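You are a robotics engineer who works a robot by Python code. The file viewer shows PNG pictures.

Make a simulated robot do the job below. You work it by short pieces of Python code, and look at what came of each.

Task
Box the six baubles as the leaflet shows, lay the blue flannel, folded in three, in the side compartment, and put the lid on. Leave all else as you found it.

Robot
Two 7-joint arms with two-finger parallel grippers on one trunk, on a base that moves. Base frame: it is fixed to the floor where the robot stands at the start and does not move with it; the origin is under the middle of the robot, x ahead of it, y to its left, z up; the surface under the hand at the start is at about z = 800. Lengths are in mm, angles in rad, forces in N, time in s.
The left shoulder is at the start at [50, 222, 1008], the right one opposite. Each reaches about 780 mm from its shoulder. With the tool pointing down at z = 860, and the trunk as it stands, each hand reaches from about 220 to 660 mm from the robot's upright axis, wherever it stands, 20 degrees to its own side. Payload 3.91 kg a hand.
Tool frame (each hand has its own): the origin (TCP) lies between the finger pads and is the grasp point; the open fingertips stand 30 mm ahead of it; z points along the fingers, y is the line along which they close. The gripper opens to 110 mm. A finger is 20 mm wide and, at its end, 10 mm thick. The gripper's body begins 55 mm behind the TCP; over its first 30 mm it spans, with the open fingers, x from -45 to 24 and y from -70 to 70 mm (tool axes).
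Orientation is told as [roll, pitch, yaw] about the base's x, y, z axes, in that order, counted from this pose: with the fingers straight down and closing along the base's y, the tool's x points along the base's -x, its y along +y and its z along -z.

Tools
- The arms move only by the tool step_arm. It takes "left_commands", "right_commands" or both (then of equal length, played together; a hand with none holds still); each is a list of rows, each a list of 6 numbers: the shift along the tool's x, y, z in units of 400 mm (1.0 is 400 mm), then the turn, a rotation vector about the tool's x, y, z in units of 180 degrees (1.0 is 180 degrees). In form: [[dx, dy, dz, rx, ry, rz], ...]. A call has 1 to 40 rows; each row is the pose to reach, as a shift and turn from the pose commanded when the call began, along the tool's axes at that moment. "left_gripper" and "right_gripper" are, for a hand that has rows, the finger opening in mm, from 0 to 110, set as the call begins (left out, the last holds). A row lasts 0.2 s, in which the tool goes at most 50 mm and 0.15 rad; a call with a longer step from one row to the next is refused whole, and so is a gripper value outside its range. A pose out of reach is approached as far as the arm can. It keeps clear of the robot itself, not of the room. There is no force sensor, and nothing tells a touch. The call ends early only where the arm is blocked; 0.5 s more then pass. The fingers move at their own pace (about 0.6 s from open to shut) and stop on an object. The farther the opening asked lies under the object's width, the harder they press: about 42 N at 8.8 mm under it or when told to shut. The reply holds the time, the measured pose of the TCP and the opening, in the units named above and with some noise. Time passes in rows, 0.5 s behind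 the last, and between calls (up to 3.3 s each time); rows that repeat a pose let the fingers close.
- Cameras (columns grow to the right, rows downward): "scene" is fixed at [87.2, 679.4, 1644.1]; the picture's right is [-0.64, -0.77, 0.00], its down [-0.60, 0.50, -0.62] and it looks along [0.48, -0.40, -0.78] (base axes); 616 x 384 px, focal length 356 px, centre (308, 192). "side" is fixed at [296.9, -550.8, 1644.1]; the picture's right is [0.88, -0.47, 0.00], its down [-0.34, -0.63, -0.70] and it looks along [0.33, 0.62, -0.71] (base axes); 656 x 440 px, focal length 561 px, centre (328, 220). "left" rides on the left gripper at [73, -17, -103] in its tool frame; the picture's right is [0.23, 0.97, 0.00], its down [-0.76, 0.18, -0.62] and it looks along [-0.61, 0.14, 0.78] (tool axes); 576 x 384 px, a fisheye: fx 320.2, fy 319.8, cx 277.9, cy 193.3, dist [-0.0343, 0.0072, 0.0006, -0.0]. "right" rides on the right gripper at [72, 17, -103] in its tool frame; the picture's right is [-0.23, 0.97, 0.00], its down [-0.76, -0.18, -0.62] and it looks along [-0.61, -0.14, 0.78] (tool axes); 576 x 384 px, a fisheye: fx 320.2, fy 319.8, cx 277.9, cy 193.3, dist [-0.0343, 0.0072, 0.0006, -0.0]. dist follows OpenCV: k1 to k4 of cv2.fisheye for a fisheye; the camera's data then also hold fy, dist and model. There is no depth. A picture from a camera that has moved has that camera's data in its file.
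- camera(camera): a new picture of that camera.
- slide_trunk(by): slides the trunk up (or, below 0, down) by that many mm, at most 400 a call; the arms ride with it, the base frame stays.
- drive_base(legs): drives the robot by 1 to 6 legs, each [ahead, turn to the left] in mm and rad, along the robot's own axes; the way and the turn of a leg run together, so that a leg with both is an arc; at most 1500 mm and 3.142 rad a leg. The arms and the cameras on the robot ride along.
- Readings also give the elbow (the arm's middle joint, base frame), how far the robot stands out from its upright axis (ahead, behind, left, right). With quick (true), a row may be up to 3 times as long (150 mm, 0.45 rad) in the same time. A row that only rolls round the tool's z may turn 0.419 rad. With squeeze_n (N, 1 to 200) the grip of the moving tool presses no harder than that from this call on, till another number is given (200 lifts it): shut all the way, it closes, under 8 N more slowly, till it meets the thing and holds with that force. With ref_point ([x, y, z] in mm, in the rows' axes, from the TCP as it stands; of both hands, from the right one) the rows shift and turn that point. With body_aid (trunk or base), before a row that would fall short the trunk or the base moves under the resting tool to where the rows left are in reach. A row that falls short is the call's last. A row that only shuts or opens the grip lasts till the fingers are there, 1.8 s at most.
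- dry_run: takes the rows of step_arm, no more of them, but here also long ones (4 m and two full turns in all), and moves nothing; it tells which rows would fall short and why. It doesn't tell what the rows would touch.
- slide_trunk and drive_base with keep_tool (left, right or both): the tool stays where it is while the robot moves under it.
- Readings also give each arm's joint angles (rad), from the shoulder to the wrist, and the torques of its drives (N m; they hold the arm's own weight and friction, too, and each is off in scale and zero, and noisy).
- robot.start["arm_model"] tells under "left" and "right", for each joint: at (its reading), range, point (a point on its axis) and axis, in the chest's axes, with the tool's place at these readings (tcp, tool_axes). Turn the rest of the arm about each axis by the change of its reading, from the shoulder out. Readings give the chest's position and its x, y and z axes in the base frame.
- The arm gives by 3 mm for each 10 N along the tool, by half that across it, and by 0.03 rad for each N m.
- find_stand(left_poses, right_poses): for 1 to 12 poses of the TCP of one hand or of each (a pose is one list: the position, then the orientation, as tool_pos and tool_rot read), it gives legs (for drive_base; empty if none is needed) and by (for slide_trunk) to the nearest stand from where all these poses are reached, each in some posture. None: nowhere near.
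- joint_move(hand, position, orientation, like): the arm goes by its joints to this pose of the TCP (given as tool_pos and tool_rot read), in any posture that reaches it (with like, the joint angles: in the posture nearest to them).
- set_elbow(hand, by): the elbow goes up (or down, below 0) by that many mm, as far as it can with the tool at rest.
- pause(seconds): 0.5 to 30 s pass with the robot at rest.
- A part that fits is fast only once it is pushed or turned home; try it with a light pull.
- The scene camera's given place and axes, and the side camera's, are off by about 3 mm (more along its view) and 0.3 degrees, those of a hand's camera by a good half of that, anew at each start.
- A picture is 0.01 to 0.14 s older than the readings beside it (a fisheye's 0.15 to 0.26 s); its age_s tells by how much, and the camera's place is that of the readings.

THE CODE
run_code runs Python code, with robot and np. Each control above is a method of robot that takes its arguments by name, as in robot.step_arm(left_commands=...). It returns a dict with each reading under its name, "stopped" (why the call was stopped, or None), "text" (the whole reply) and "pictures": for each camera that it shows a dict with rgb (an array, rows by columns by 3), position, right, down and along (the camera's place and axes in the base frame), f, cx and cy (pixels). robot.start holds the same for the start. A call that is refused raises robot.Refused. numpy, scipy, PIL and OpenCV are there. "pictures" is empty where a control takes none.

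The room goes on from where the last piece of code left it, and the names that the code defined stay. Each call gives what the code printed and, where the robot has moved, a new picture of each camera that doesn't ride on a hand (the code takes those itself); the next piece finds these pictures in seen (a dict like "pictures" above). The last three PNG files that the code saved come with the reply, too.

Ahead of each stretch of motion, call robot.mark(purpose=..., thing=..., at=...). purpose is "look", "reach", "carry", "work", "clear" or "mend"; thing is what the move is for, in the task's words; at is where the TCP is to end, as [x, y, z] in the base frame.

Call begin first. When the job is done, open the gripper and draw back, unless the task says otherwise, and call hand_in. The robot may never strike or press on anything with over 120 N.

Request:
begin()

```text
The code runs in /workdir/runs/start0.
time_s: 0.0
left_tool_pos: [286.9, 356.8, 1045.2]
left_tool_rot: [0.001, 0.0, 0.004]
left_grip_width: 109.8
left_joint angles: [0.206, 2.072, 0.309, 1.976, 2.251, -1.806, 0.517]
left_joint torques: [3.94, 8.21, 4.54, -3.65, 0.04, 0.0, -0.01]
left_elbow: [39.5, 480.8, 1157.3]
right_tool_pos: [402.6, -1.4, 951.6]
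right_tool_rot: [0.0, 0.0, 0.001]
right_grip_width: 110.4
right_joint angles: [1.59, 0.182, -1.15, 1.597, -1.539, 1.993, -1.716]
right_joint torques: [12.51, -0.32, 5.3, 0.09, 0.08, -0.11, 0.11]
right_elbow: [346.2, -257.5, 1021.1]
trunk travel left (down, up): [-250.0, 232.0]
robot x, y, heading: [1.1, -2.3, 0.004]
stands out: [448.0, 293.0, 554.0, 321.0]
chest position: [-0.1, 0.5, 1007.8]
chest axes: [[1.0, 0.0, 0.0], [0.0, 1.0, 0.0], [0.0, 0.0, 1.0]]
at 0 s; pictures: scene, side
```

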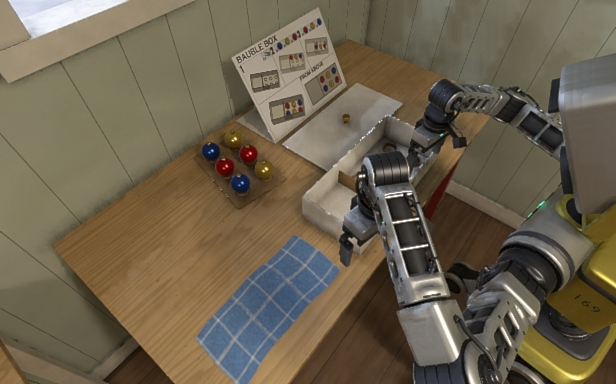

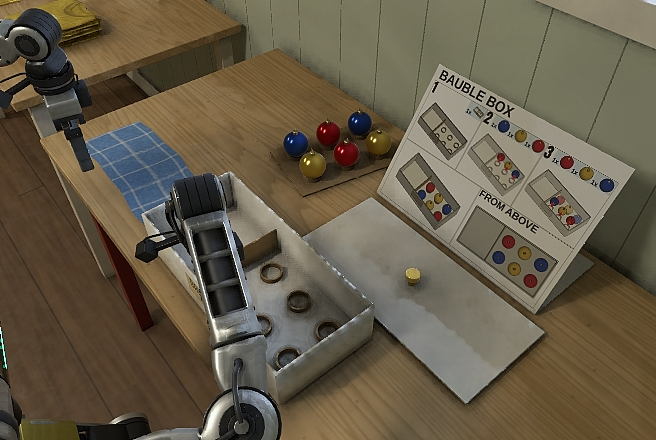

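```python
from PIL import Image
import numpy as np, cv2
print(robot.start.keys())
print(robot.start['arm_model'])
P={}
for c in ['scene','side','left','right']:
    r=robot.camera(camera=c)
    P[c]=r['pictures'][c]
    print(c,{k:v for k,v in P[c].items() if k!='rgb'})
def save(name,rgb,box=None,s=1):
    im=Image.fromarray(rgb)
    if box: im=im.crop(box)
    im=im.resize((int(im.width*s),int(im.height*s)),Image.BICUBIC)
    im.save(name)
save('a.png',P['side']['rgb'],(370,50,656,330),4)
save('l.png',P['left']['rgb'],None,2)
save('r.png',P['right']['rgb'],None,2)
```

```text
dict_keys(['stopped', 'text', 'time_s', 'left_tool_pos', 'left_tool_rot', 'left_grip_width', 'left_joint angles', 'left_joint torques', 'left_elbow', 'right_tool_pos', 'right_tool_rot', 'right_grip_width', 'right_joint angles', 'right_joint torques', 'right_elbow', 'trunk travel left (down, up)', 'robot x, y, heading', 'stands out', 'chest position', 'chest axes', 'pictures', 'arm_model'])
{'left': {'at': [0.2063, 2.07136, 0.30875, 1.97554, 2.25113, -1.80659, 0.51697], 'range': [[-1.15192, 2.96706], [-0.40143, 2.56563], [-2.56563, 2.56563], [0.03491, 2.51327], [-2.86234, 2.86234], [-2.00713, 2.00713], [-3.00197, 3.00197]], 'point': [[50.0, 157.8, 0.0], [50.0, 222.2, 0.0], [41.2, 300.6, 41.9], [38.3, 480.4, 148.9], [121.3, 451.2, 182.7], [287.0, 357.3, 228.6], [287.0, 357.2, 173.6]], 'axis': [[0.0, -1.0, 0.0], [0.9788, 0.0, 0.2049], [0.0983, -0.8773, -0.4698], [0.4686, 0.4573, -0.7558], [-0.8457, 0.4796, -0.2342], [-0.4933, -0.8698, 0.0001], [-0.0004, 0.0004, 1.0]], 'slides': [False, False, False, False, False, False, False], 'tcp': [287.0, 357.2, 38.6], 'tool_axes': [[-1.0, -0.001, -0.0004], [-0.001, 1.0, -0.0004], [0.0004, -0.0004, -1.0]]}, 'right': {'at': [1.58965, 0.18082, -1.15017, 1.5968, -1.53868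, 1.99352, -1.71479], 'range': [[-1.15192, 2.96706], [-0.40143, 2.56563], [-2.56563, 2.56563], [0.03491, 2.51327], [-2.86234, 2.86234], [-2.00713, 2.00713], [-3.00197, 3.00197]], 'point': [[50.0, -157.8, 0.0], [50.0, -222.2, 0.0], [137.8, -238.3, 1.6], [345.8, -257.8, 13.7], [377.6, -177.7, 52.1], [403.2, -1.0, 132.6], [403.2, -1.0, 77.6]], 'axis': [[0.0, -1.0, 0.0], [0.0188, 0.0, -0.9998], [0.9835, -0.1798, 0.0185], [-0.0905, -0.4016, 0.9113], [0.1308, 0.9024, 0.4106], [-0.9897, 0.1434, 0.0002], [-0.0001, 0.0005, -1.0]], 'slides': [False, False, False, False, False, False, False], 'tcp': [403.2, -0.9, -57.4], 'tool_axes': [[-1.0, -0.0002, 0.0001], [-0.0002, 1.0, 0.0005], [-0.0001, 0.0005, -1.0]]}}
scene {'position': array([  87.2,  679.4, 1644.1]), 'right': array([-0.6435, -0.7655,  0.    ]), 'down': array([-0.5995,  0.5039, -0.6218]), 'along': array([ 0.476 , -0.4001, -0.7832]), 'f': 355.5, 'cx': 308.0, 'cy': 192.0, 'age_s': 0.078}
side {'position': array([ 296.9, -550.8, 1644.1]), 'right': array([ 0.8802, -0.4746,  0.    ]), 'down': array([-0.338 , -0.6269, -0.7019]), 'along': array([ 0.3331,  0.6178, -0.7123]), 'f': 561.4, 'cx': 328.0, 'cy': 220.0, 'age_s': 0.092}
left {'position': array([ 214.1,  338.8, 1149.7]), 'right': array([-0.2271,  0.9739, -0.0016]), 'down': array([0.7613, 0.1785, 0.6233]), 'along': array([ 0.6074,  0.1404, -0.782 ]), 'f': 320.2, 'cx': 277.9, 'cy': 193.3, 'fy': 319.8, 'dist': array([-0.0343,  0.0072,  0.0006, -0.    ]), 'model': 'fisheye', 'age_s': 0.23}
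right {'position': array([ 330.9,   17.7, 1055.7]), 'right': array([ 2.251e-01,  9.744e-01, -9.000e-04]), 'down': array([ 0.7629, -0.1757,  0.6222]), 'along': array([ 0.6061, -0.1408, -0.7828]), 'f': 320.2, 'cx': 277.9, 'cy': 193.3, 'fy': 319.8, 'dist': array([-0.0343,  0.0072,  0.0006, -0.    ]), 'model': 'fisheye', 'age_s': 0.16}
at 0 s; pictures: a.png, l.png, r.png
```

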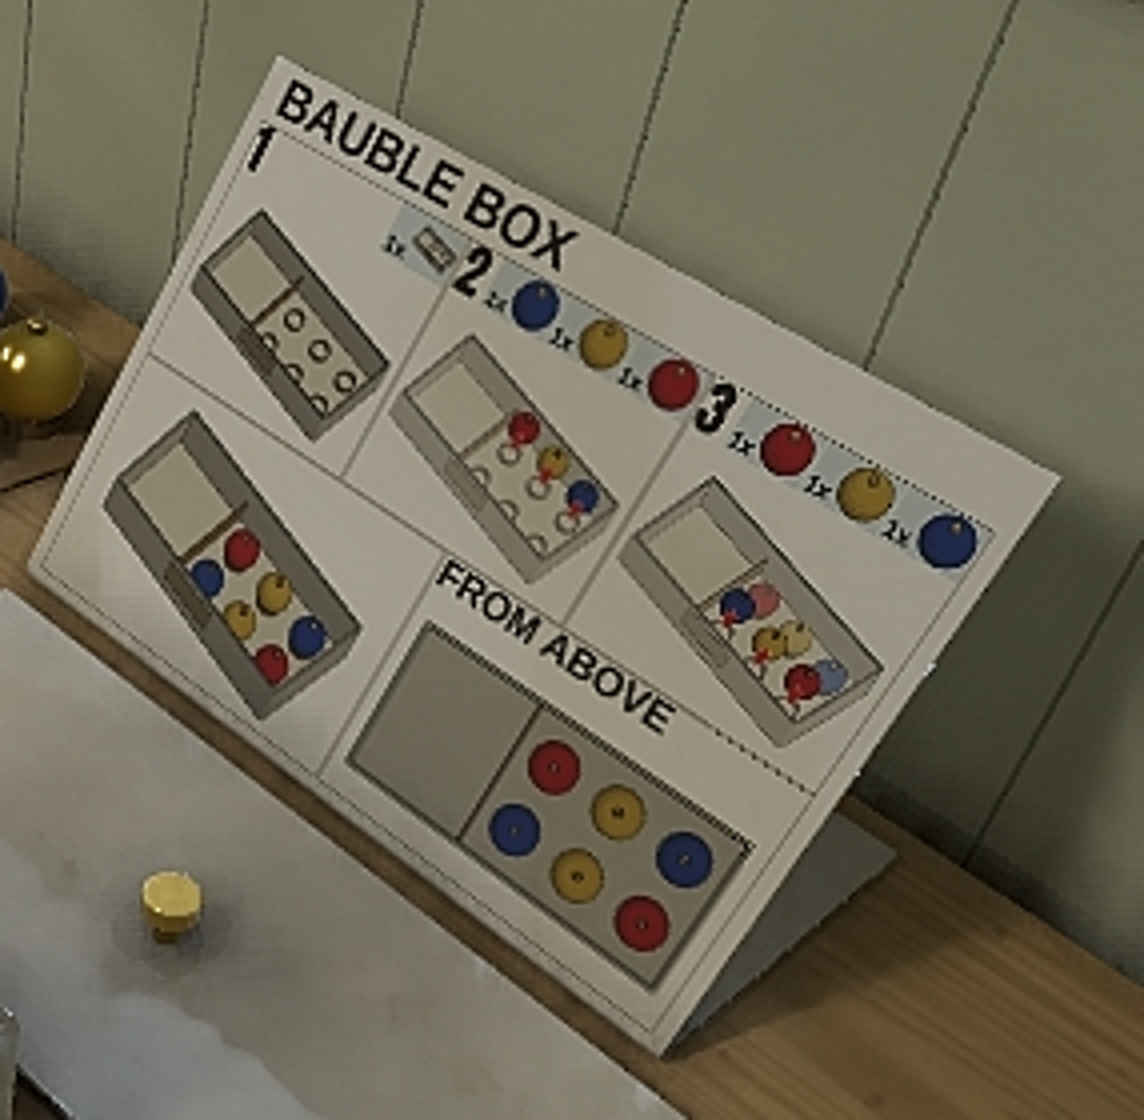

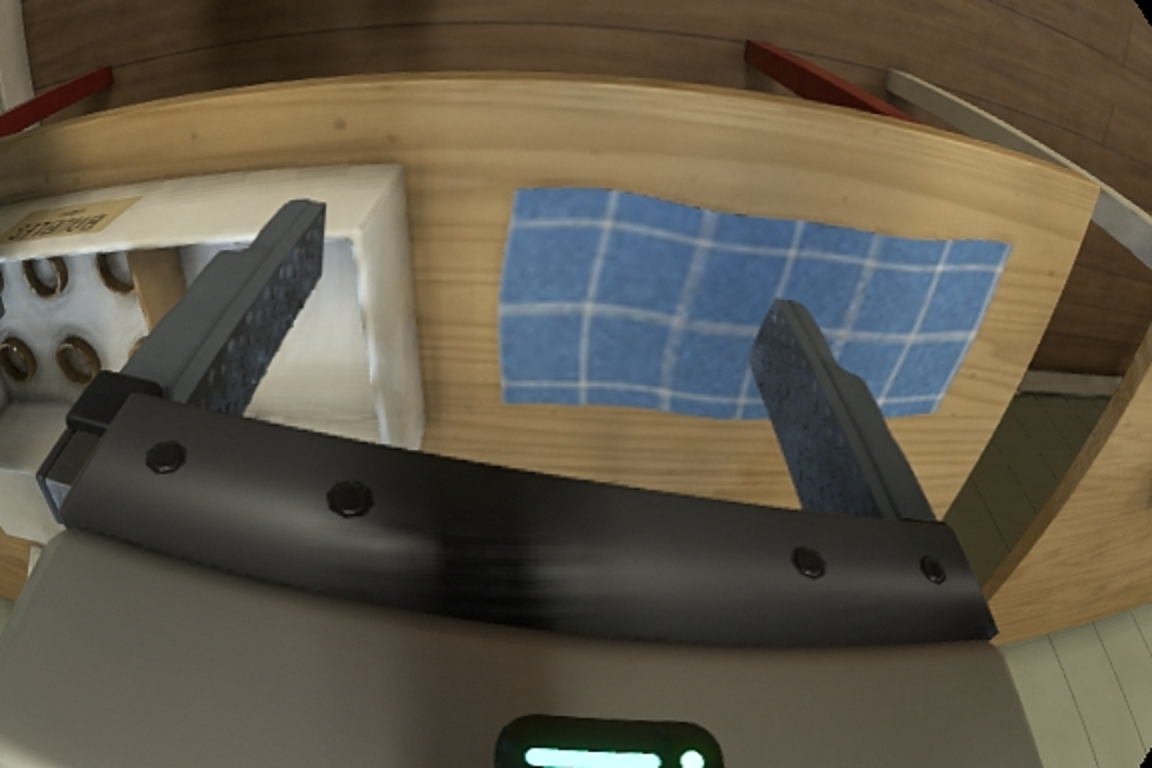

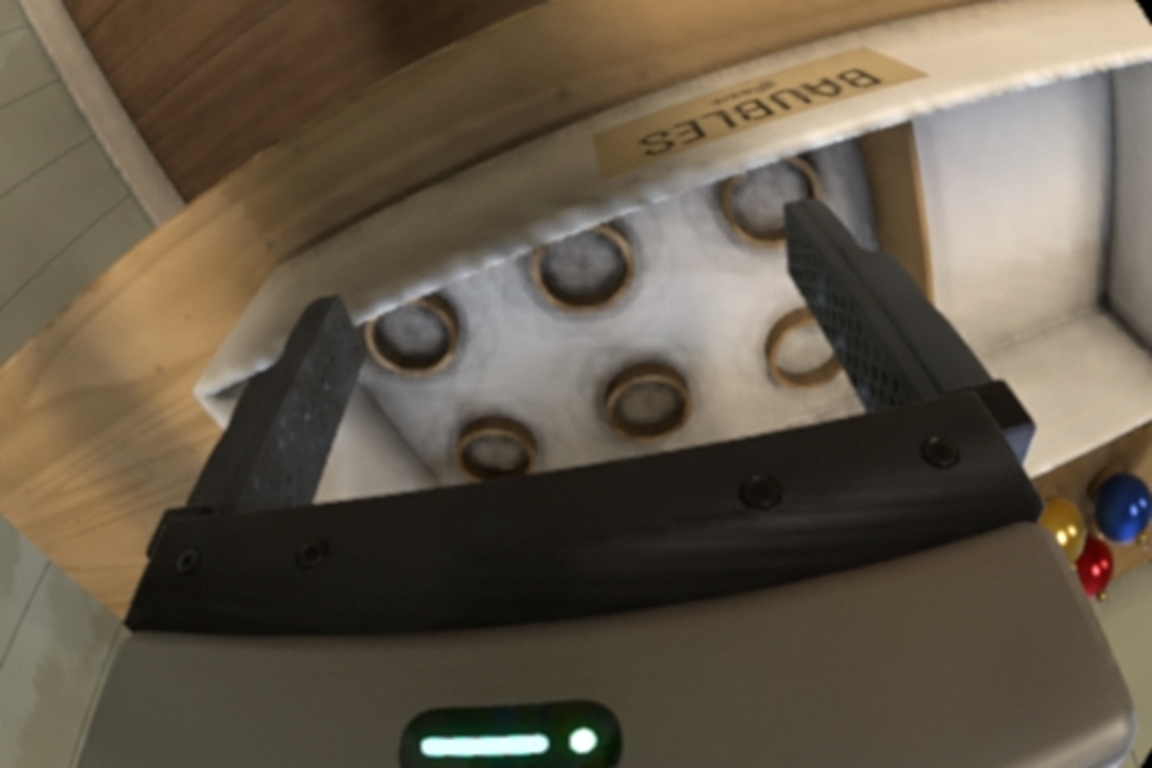

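```python
def ray(p,u,v):
    x=(u-p['cx'])/p['f']; y=(v-p['cy'])/p.get('fy',p['f'])
    if p.get('model')=='fisheye':
        td=np.hypot(x,y); k=p['dist']; t=td
        for _ in range(20):
            t=td/(1+k[0]*t**2+k[1]*t**4+k[2]*t**6+k[3]*t**8)
        s=np.sin(t)/td if td>1e-9 else 1
        d=p['right']*x*s+p['down']*y*s+p['along']*np.cos(t)
    else:
        d=p['right']*x+p['down']*y+p['along']
    return np.array(p['position'],float),d/np.linalg.norm(d)
def proj(p,X):
    X=np.asarray(X,float)-p['position']
    a,b,c=X@p['right'],X@p['down'],X@p['along']
    if p.get('model')=='fisheye':
        r=np.hypot(a,b); t=np.arctan2(r,c); k=p['dist']
        td=t*(1+k[0]*t**2+k[1]*t**4+k[2]*t**6+k[3]*t**8)
        s=td/np.maximum(r,1e-9)
        return np.stack([p['cx']+p['f']*a*s,p['cy']+p['fy']*b*s],-1)
    return np.stack([p['cx']+p['f']*a/c,p['cy']+p['f']*b/c],-1)
def onz(p,u,v,z):
    o,d=ray(p,u,v); return o+d*(z-o[2])/d[2]
def tri(obs):
    A=np.zeros((3,3));b=np.zeros(3);R=[]
    for p,u,v in obs:
        o,d=ray(p,u,v);M=np.eye(3)-np.outer(d,d);A+=M;b+=M@o;R.append((o,M))
    X=np.linalg.solve(A,b)
    return X.round(1),[round(float(np.linalg.norm(M@(X-o))),1) for o,M in R]
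from PIL import ImageDraw
def zoom(name,p,box,s,step=10,pts=None):
    rgb=p['rgb'] if isinstance(p,dict) else p
    im=Image.fromarray(rgb).crop(box); im=im.resize((im.width*s,im.height*s),Image.BICUBIC)
    d=ImageDraw.Draw(im)
    for u in range((box[0]//step+1)*step,box[2],step):
        x=(u-box[0]+.5)*s; d.line([(x,0),(x,8)],fill=(255,255,0)); d.text((x+2,8),str(u),fill=(255,255,0))
    for v in range((box[1]//step+1)*step,box[3],step):
        y=(v-box[1]+.5)*s; d.line([(0,y),(8,y)],fill=(255,255,0)); d.text((10,y-5),str(v),fill=(255,255,0))
    if pts is not None:
        for q in np.atleast_2d(pts):
            x=(q[0]-box[0]+.5)*s;y=(q[1]-box[1]+.5)*s
            d.line([(x-4,y),(x+4,y)],fill=(0,255,0));d.line([(x,y-4),(x,y+4)],fill=(0,255,0))
    im.save(name)
def avg(c,n=6):
    ps=[robot.camera(camera=c)['pictures'][c] for _ in range(n)]
    p=dict(ps[0]); p['rgb']=np.mean([q['rgb'] for q in ps],0).round().astype(np.uint8)
    for k in ['position','right','down','along']:
        p[k]=np.mean([q[k] for q in ps],0)
    return p
P0={c:avg(c,4) for c in ['scene','side','left','right']}
zoom('a.png',P0['side'],(260,95,410,205),8)
zoom('b.png',P0['scene'],(185,115,295,215),10)
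zoom('c.png',P0['side'],(130,160,400,420),4,20)
```

```text
at 0 s; pictures: a.png, b.png, c.png
```

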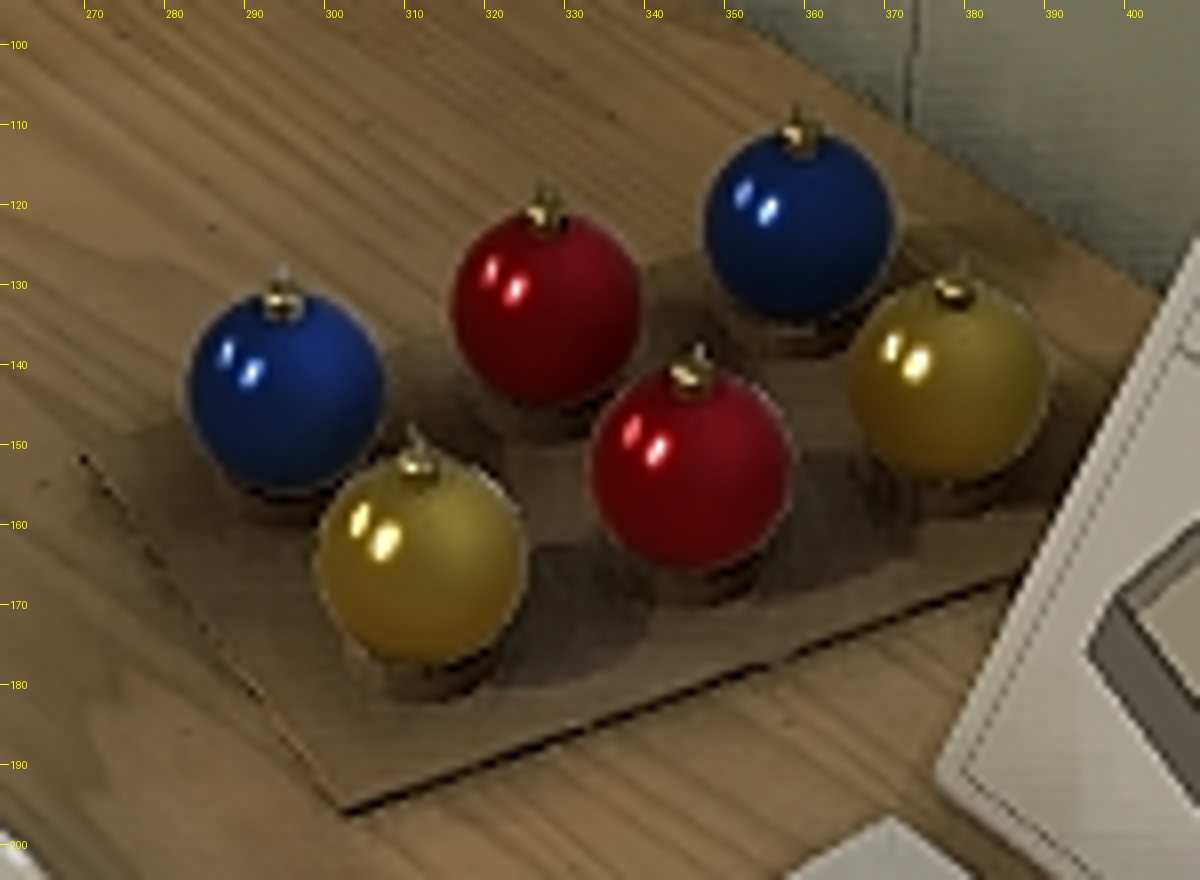

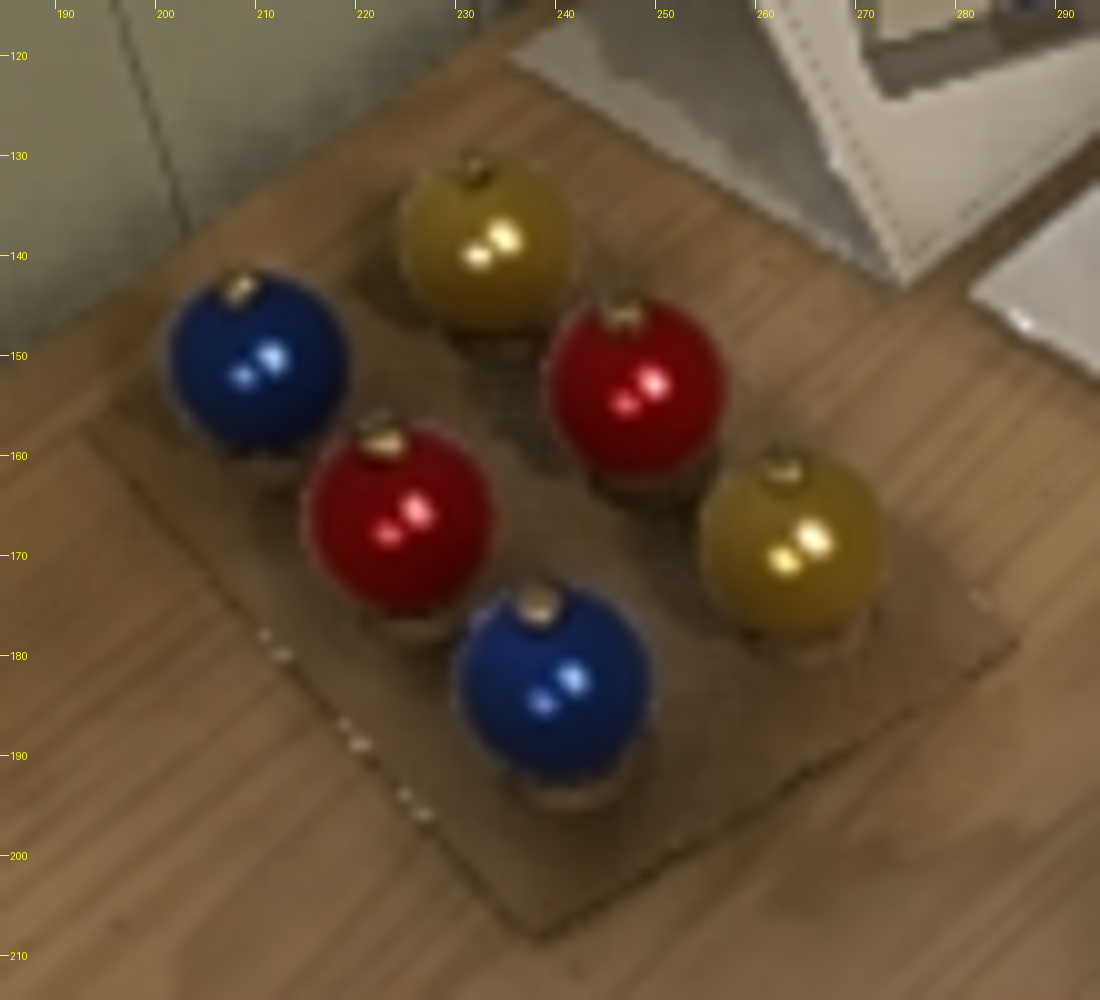

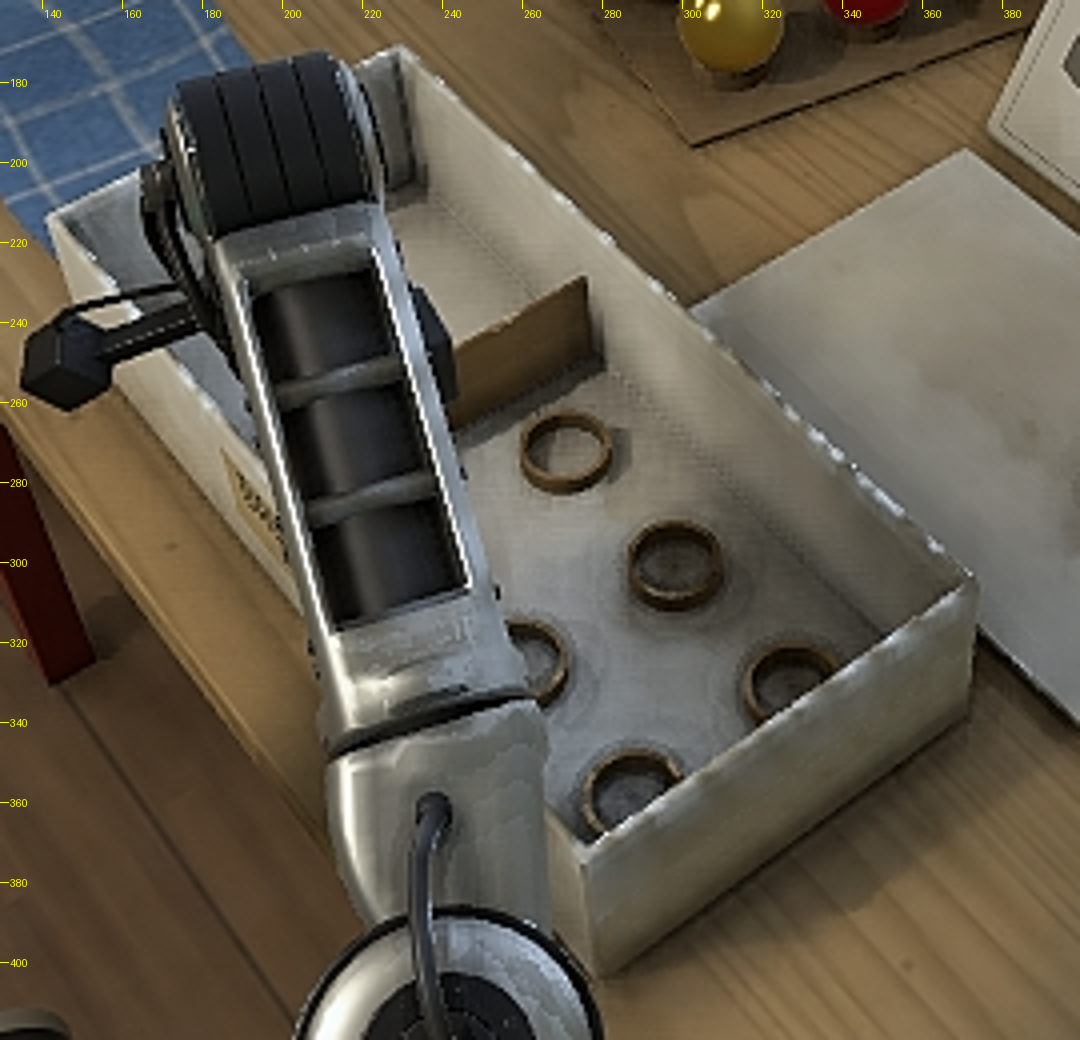

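```python
S=P0['side'];C=P0['scene'];L=P0['left'];R=P0['right']
def sd(x,y): return (260+x/8-.5,95+y/8-.5)
def sc(x,y): return (185+x/10-.5,115+y/10-.5)
B={'blue1':(sd(286,391),sc(555,684)),'red1':(sd(547,309),sc(399,519)),'blue2':(sd(797,225),sc(258,362)),
'gold1':(sd(422,561),sc(794,543)),'red2':(sd(691,470),sc(636,387)),'gold2':(sd(949,381),sc(489,240))}
BP={}
for k,(a,b) in B.items():
    X,e=tri([(S,*a),(C,*b)]);BP[k]=X
    print(k,X,e, 'diam',25.3*np.linalg.norm(X-S['position'])/561.4)
print('card',tri([(S,*sd(343,815)),(C,*sc(1020,645))]),tri([(S,*sd(80,455)),(C,*sc(540,942))]))
zoom('a.png',C,(275,70,445,260),6)
zoom('b.png',C,(180,225,360,384),6)
zoom('c.png',S,(290,185,560,415),4,20)
```

```text
blue1 [725.7 401.2 843. ] [2.4, 2.4] diam 59.30807982107866
red1 [811.7 401.2 842.2] [2.7, 2.7] diam 60.703067828061975
blue2 [896.8 400.3 843.9] [2.5, 2.5] diam 62.19733944746039
gold1 [725.8 314.9 842.6] [2.7, 2.7] diam 56.57151732300954
red2 [811.5 314.5 842.7] [2.8, 2.8] diam 57.989845062833865
gold2 [897.3 313.9 843.6] [2.8, 2.8] diam 59.59932505597294
card (array([676.8, 268.9, 805. ]), [2.3, 2.3]) (array([676.8, 445.5, 806.1]), [1.7, 1.7])
at 0 s; pictures: a.png, b.png, c.png
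```

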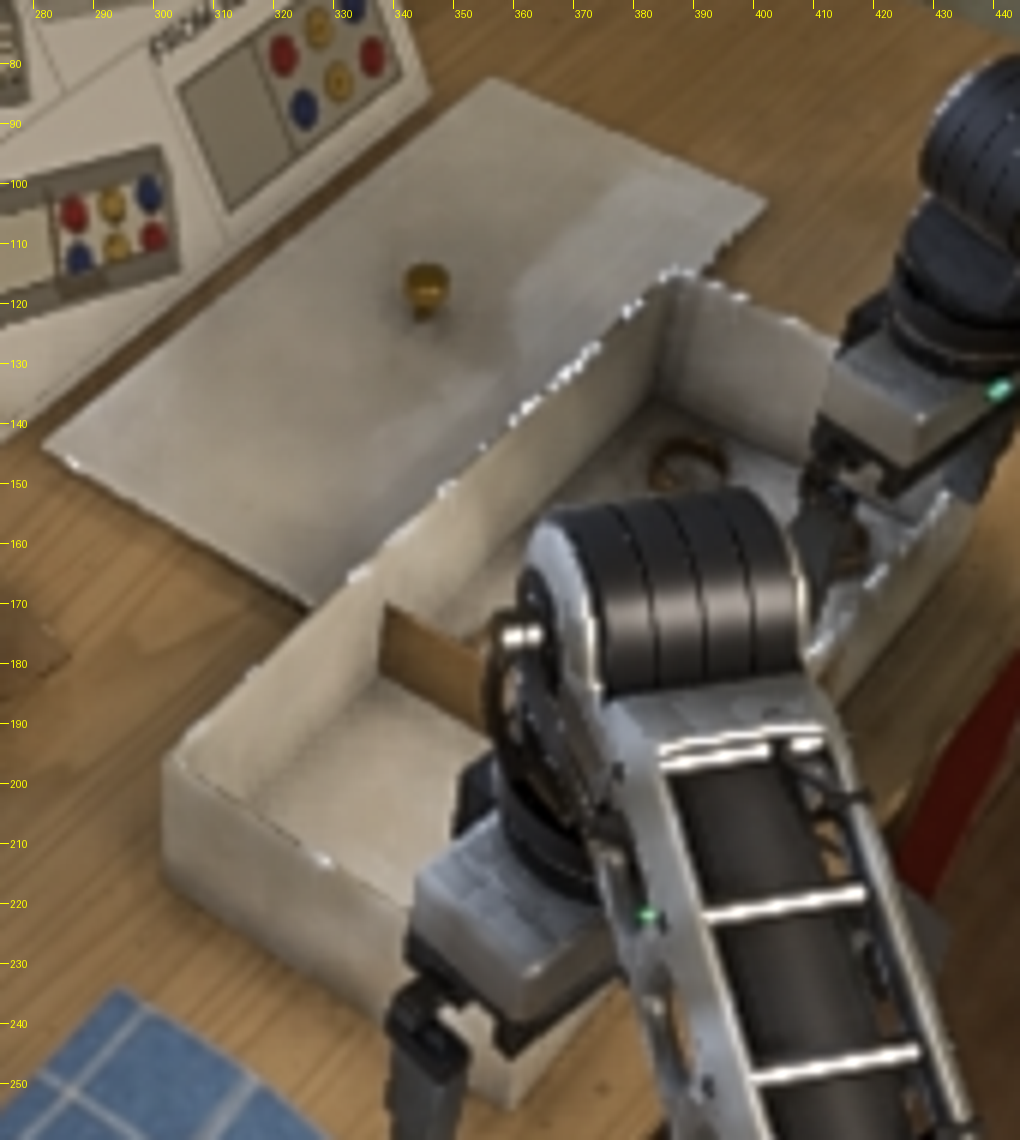

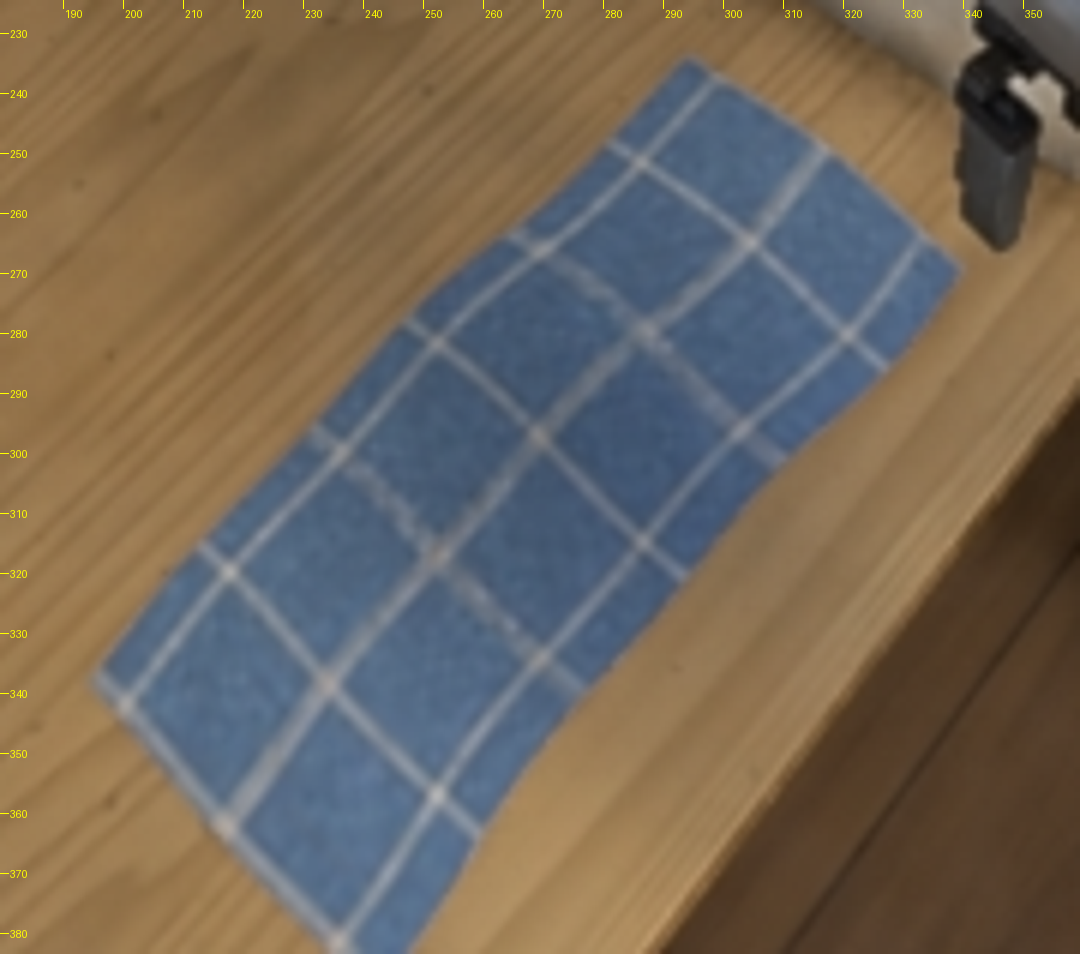

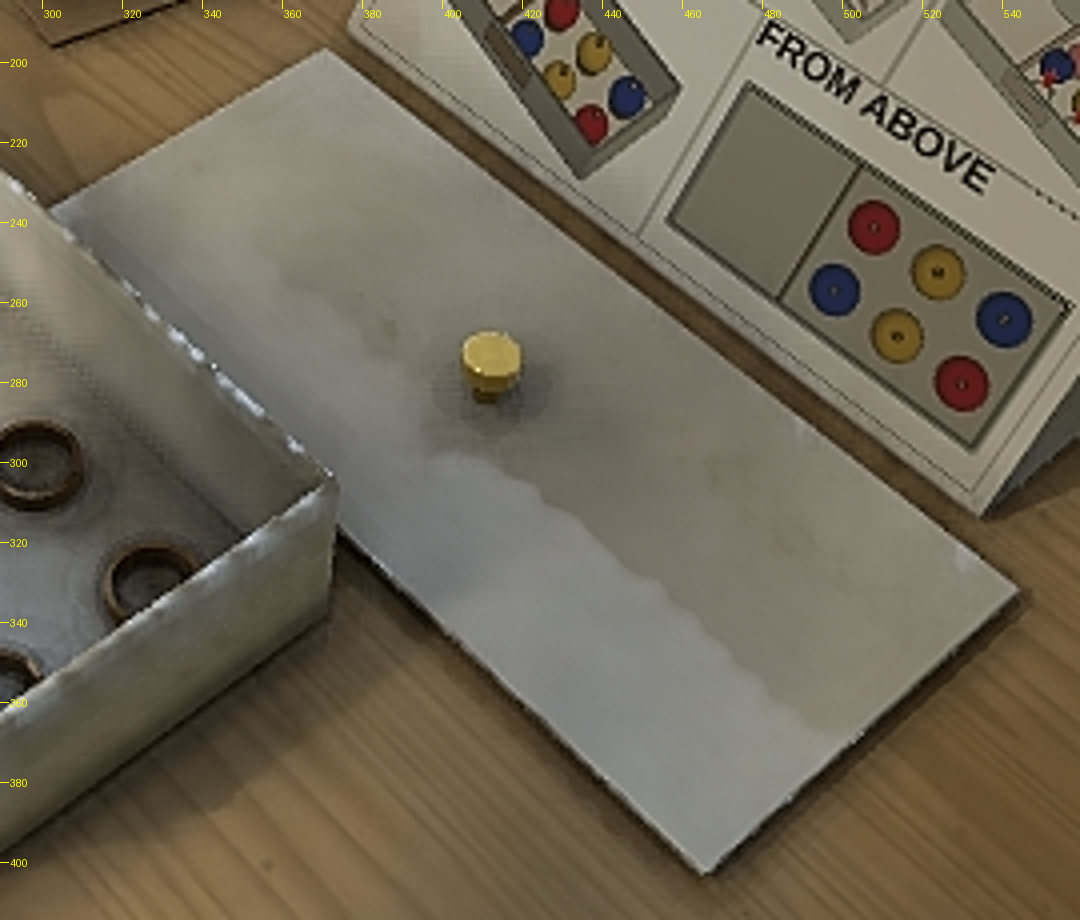

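```python
zoom('a.png',L,(0,60,230,290),5)
zoom('b.png',L,(230,70,560,230),4)
zoom('c.png',R,(80,0,576,260),3,20)
```

```text
at 0 s; pictures: a.png, b.png, c.png
```

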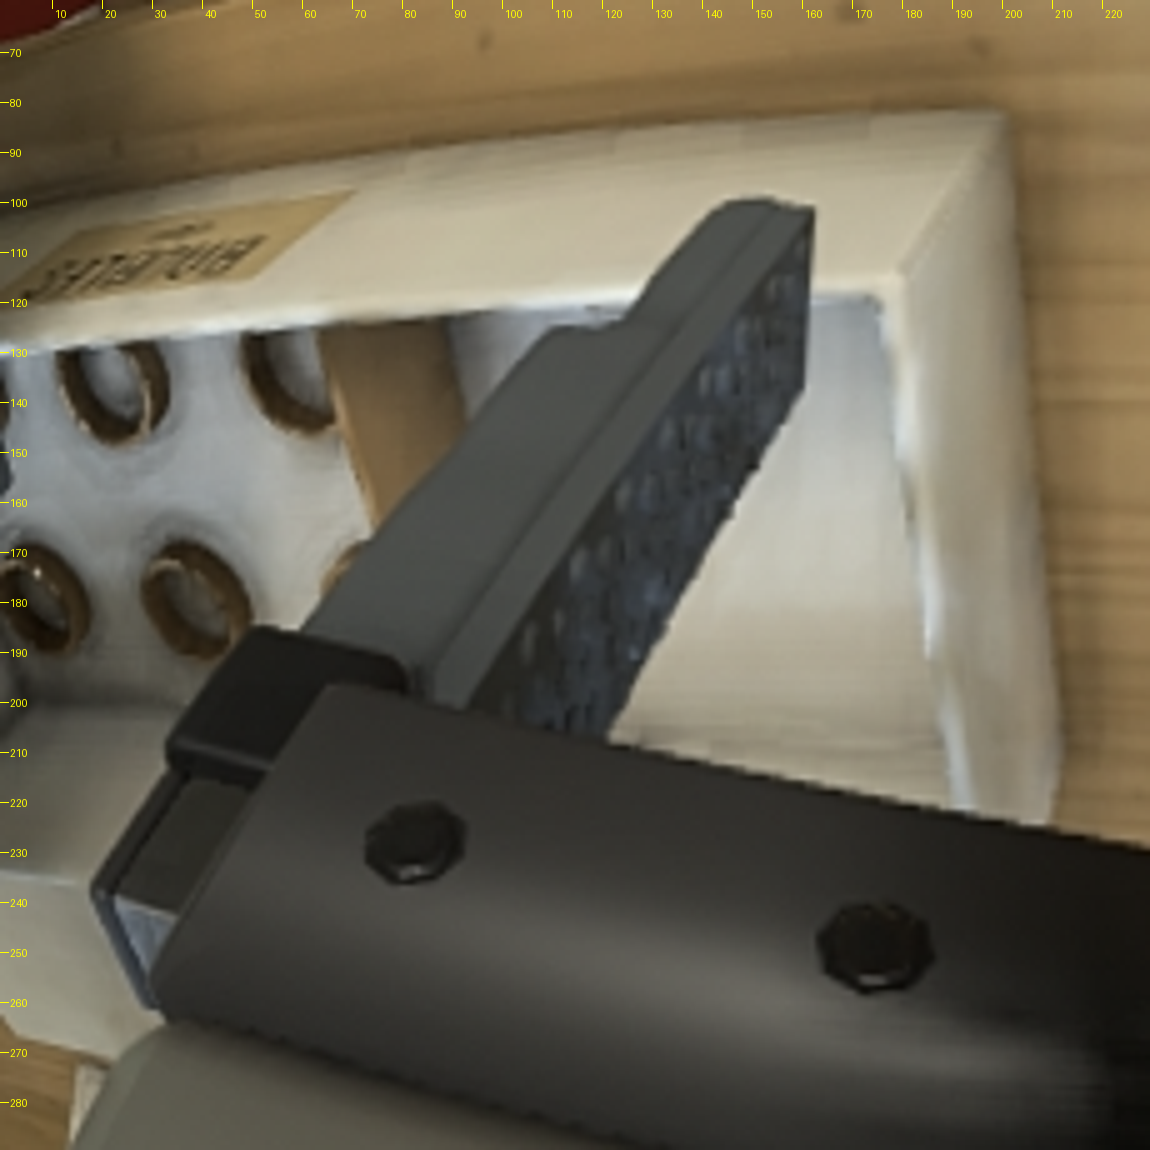

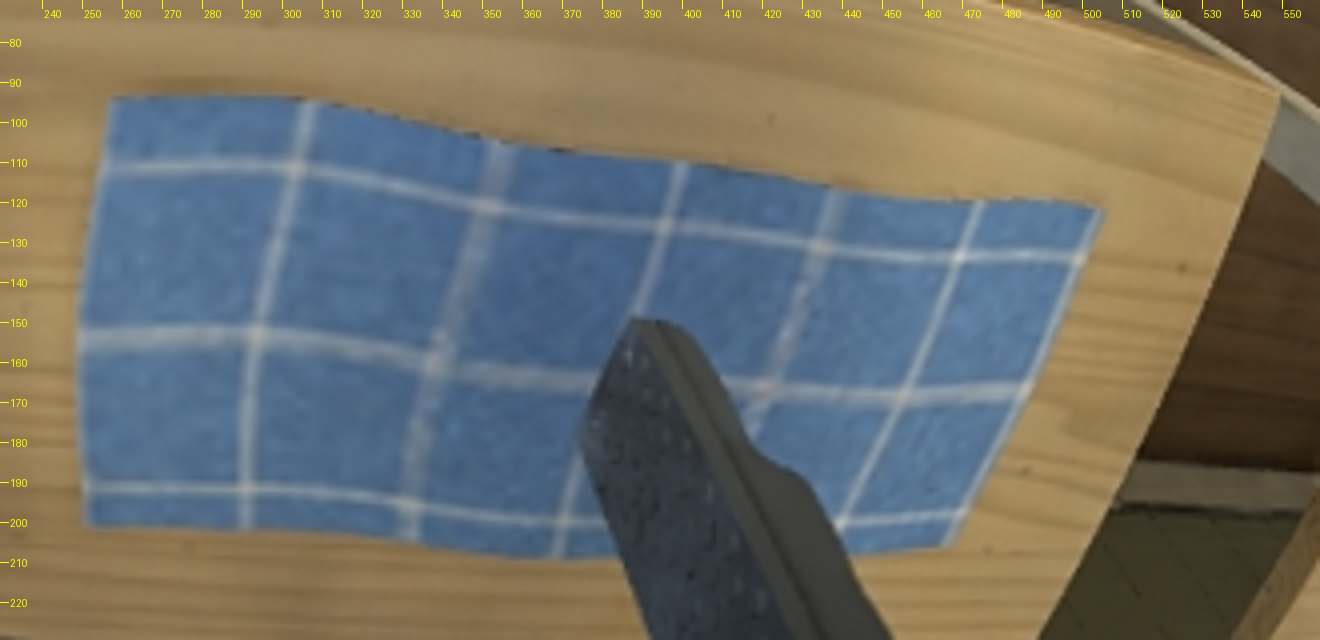

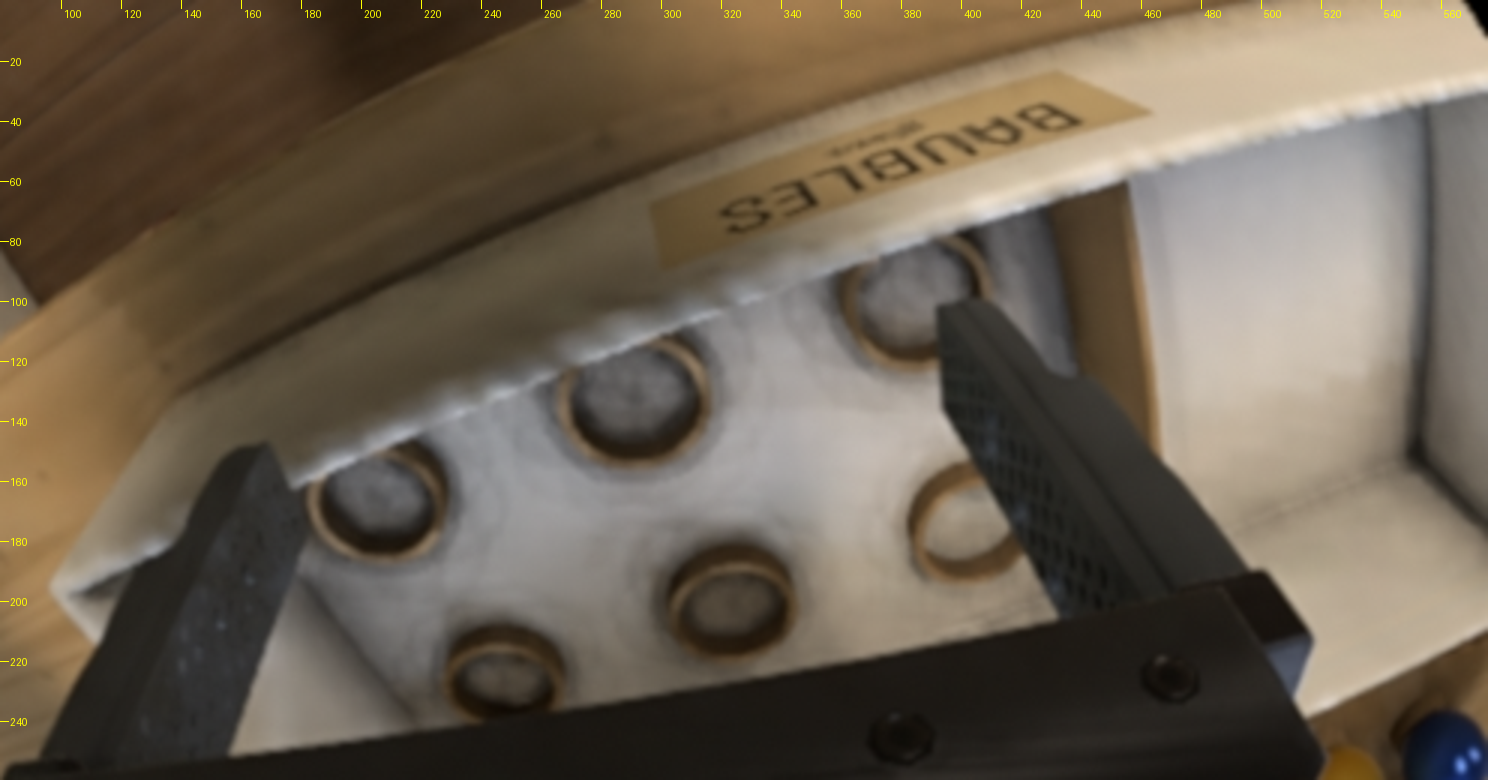

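```python
zoom('a.png',S,(30,100,240,250),6)
zoom('b.png',S,(230,230,390,415),6)
```

```text
at 0 s; pictures: a.png, b.png
```

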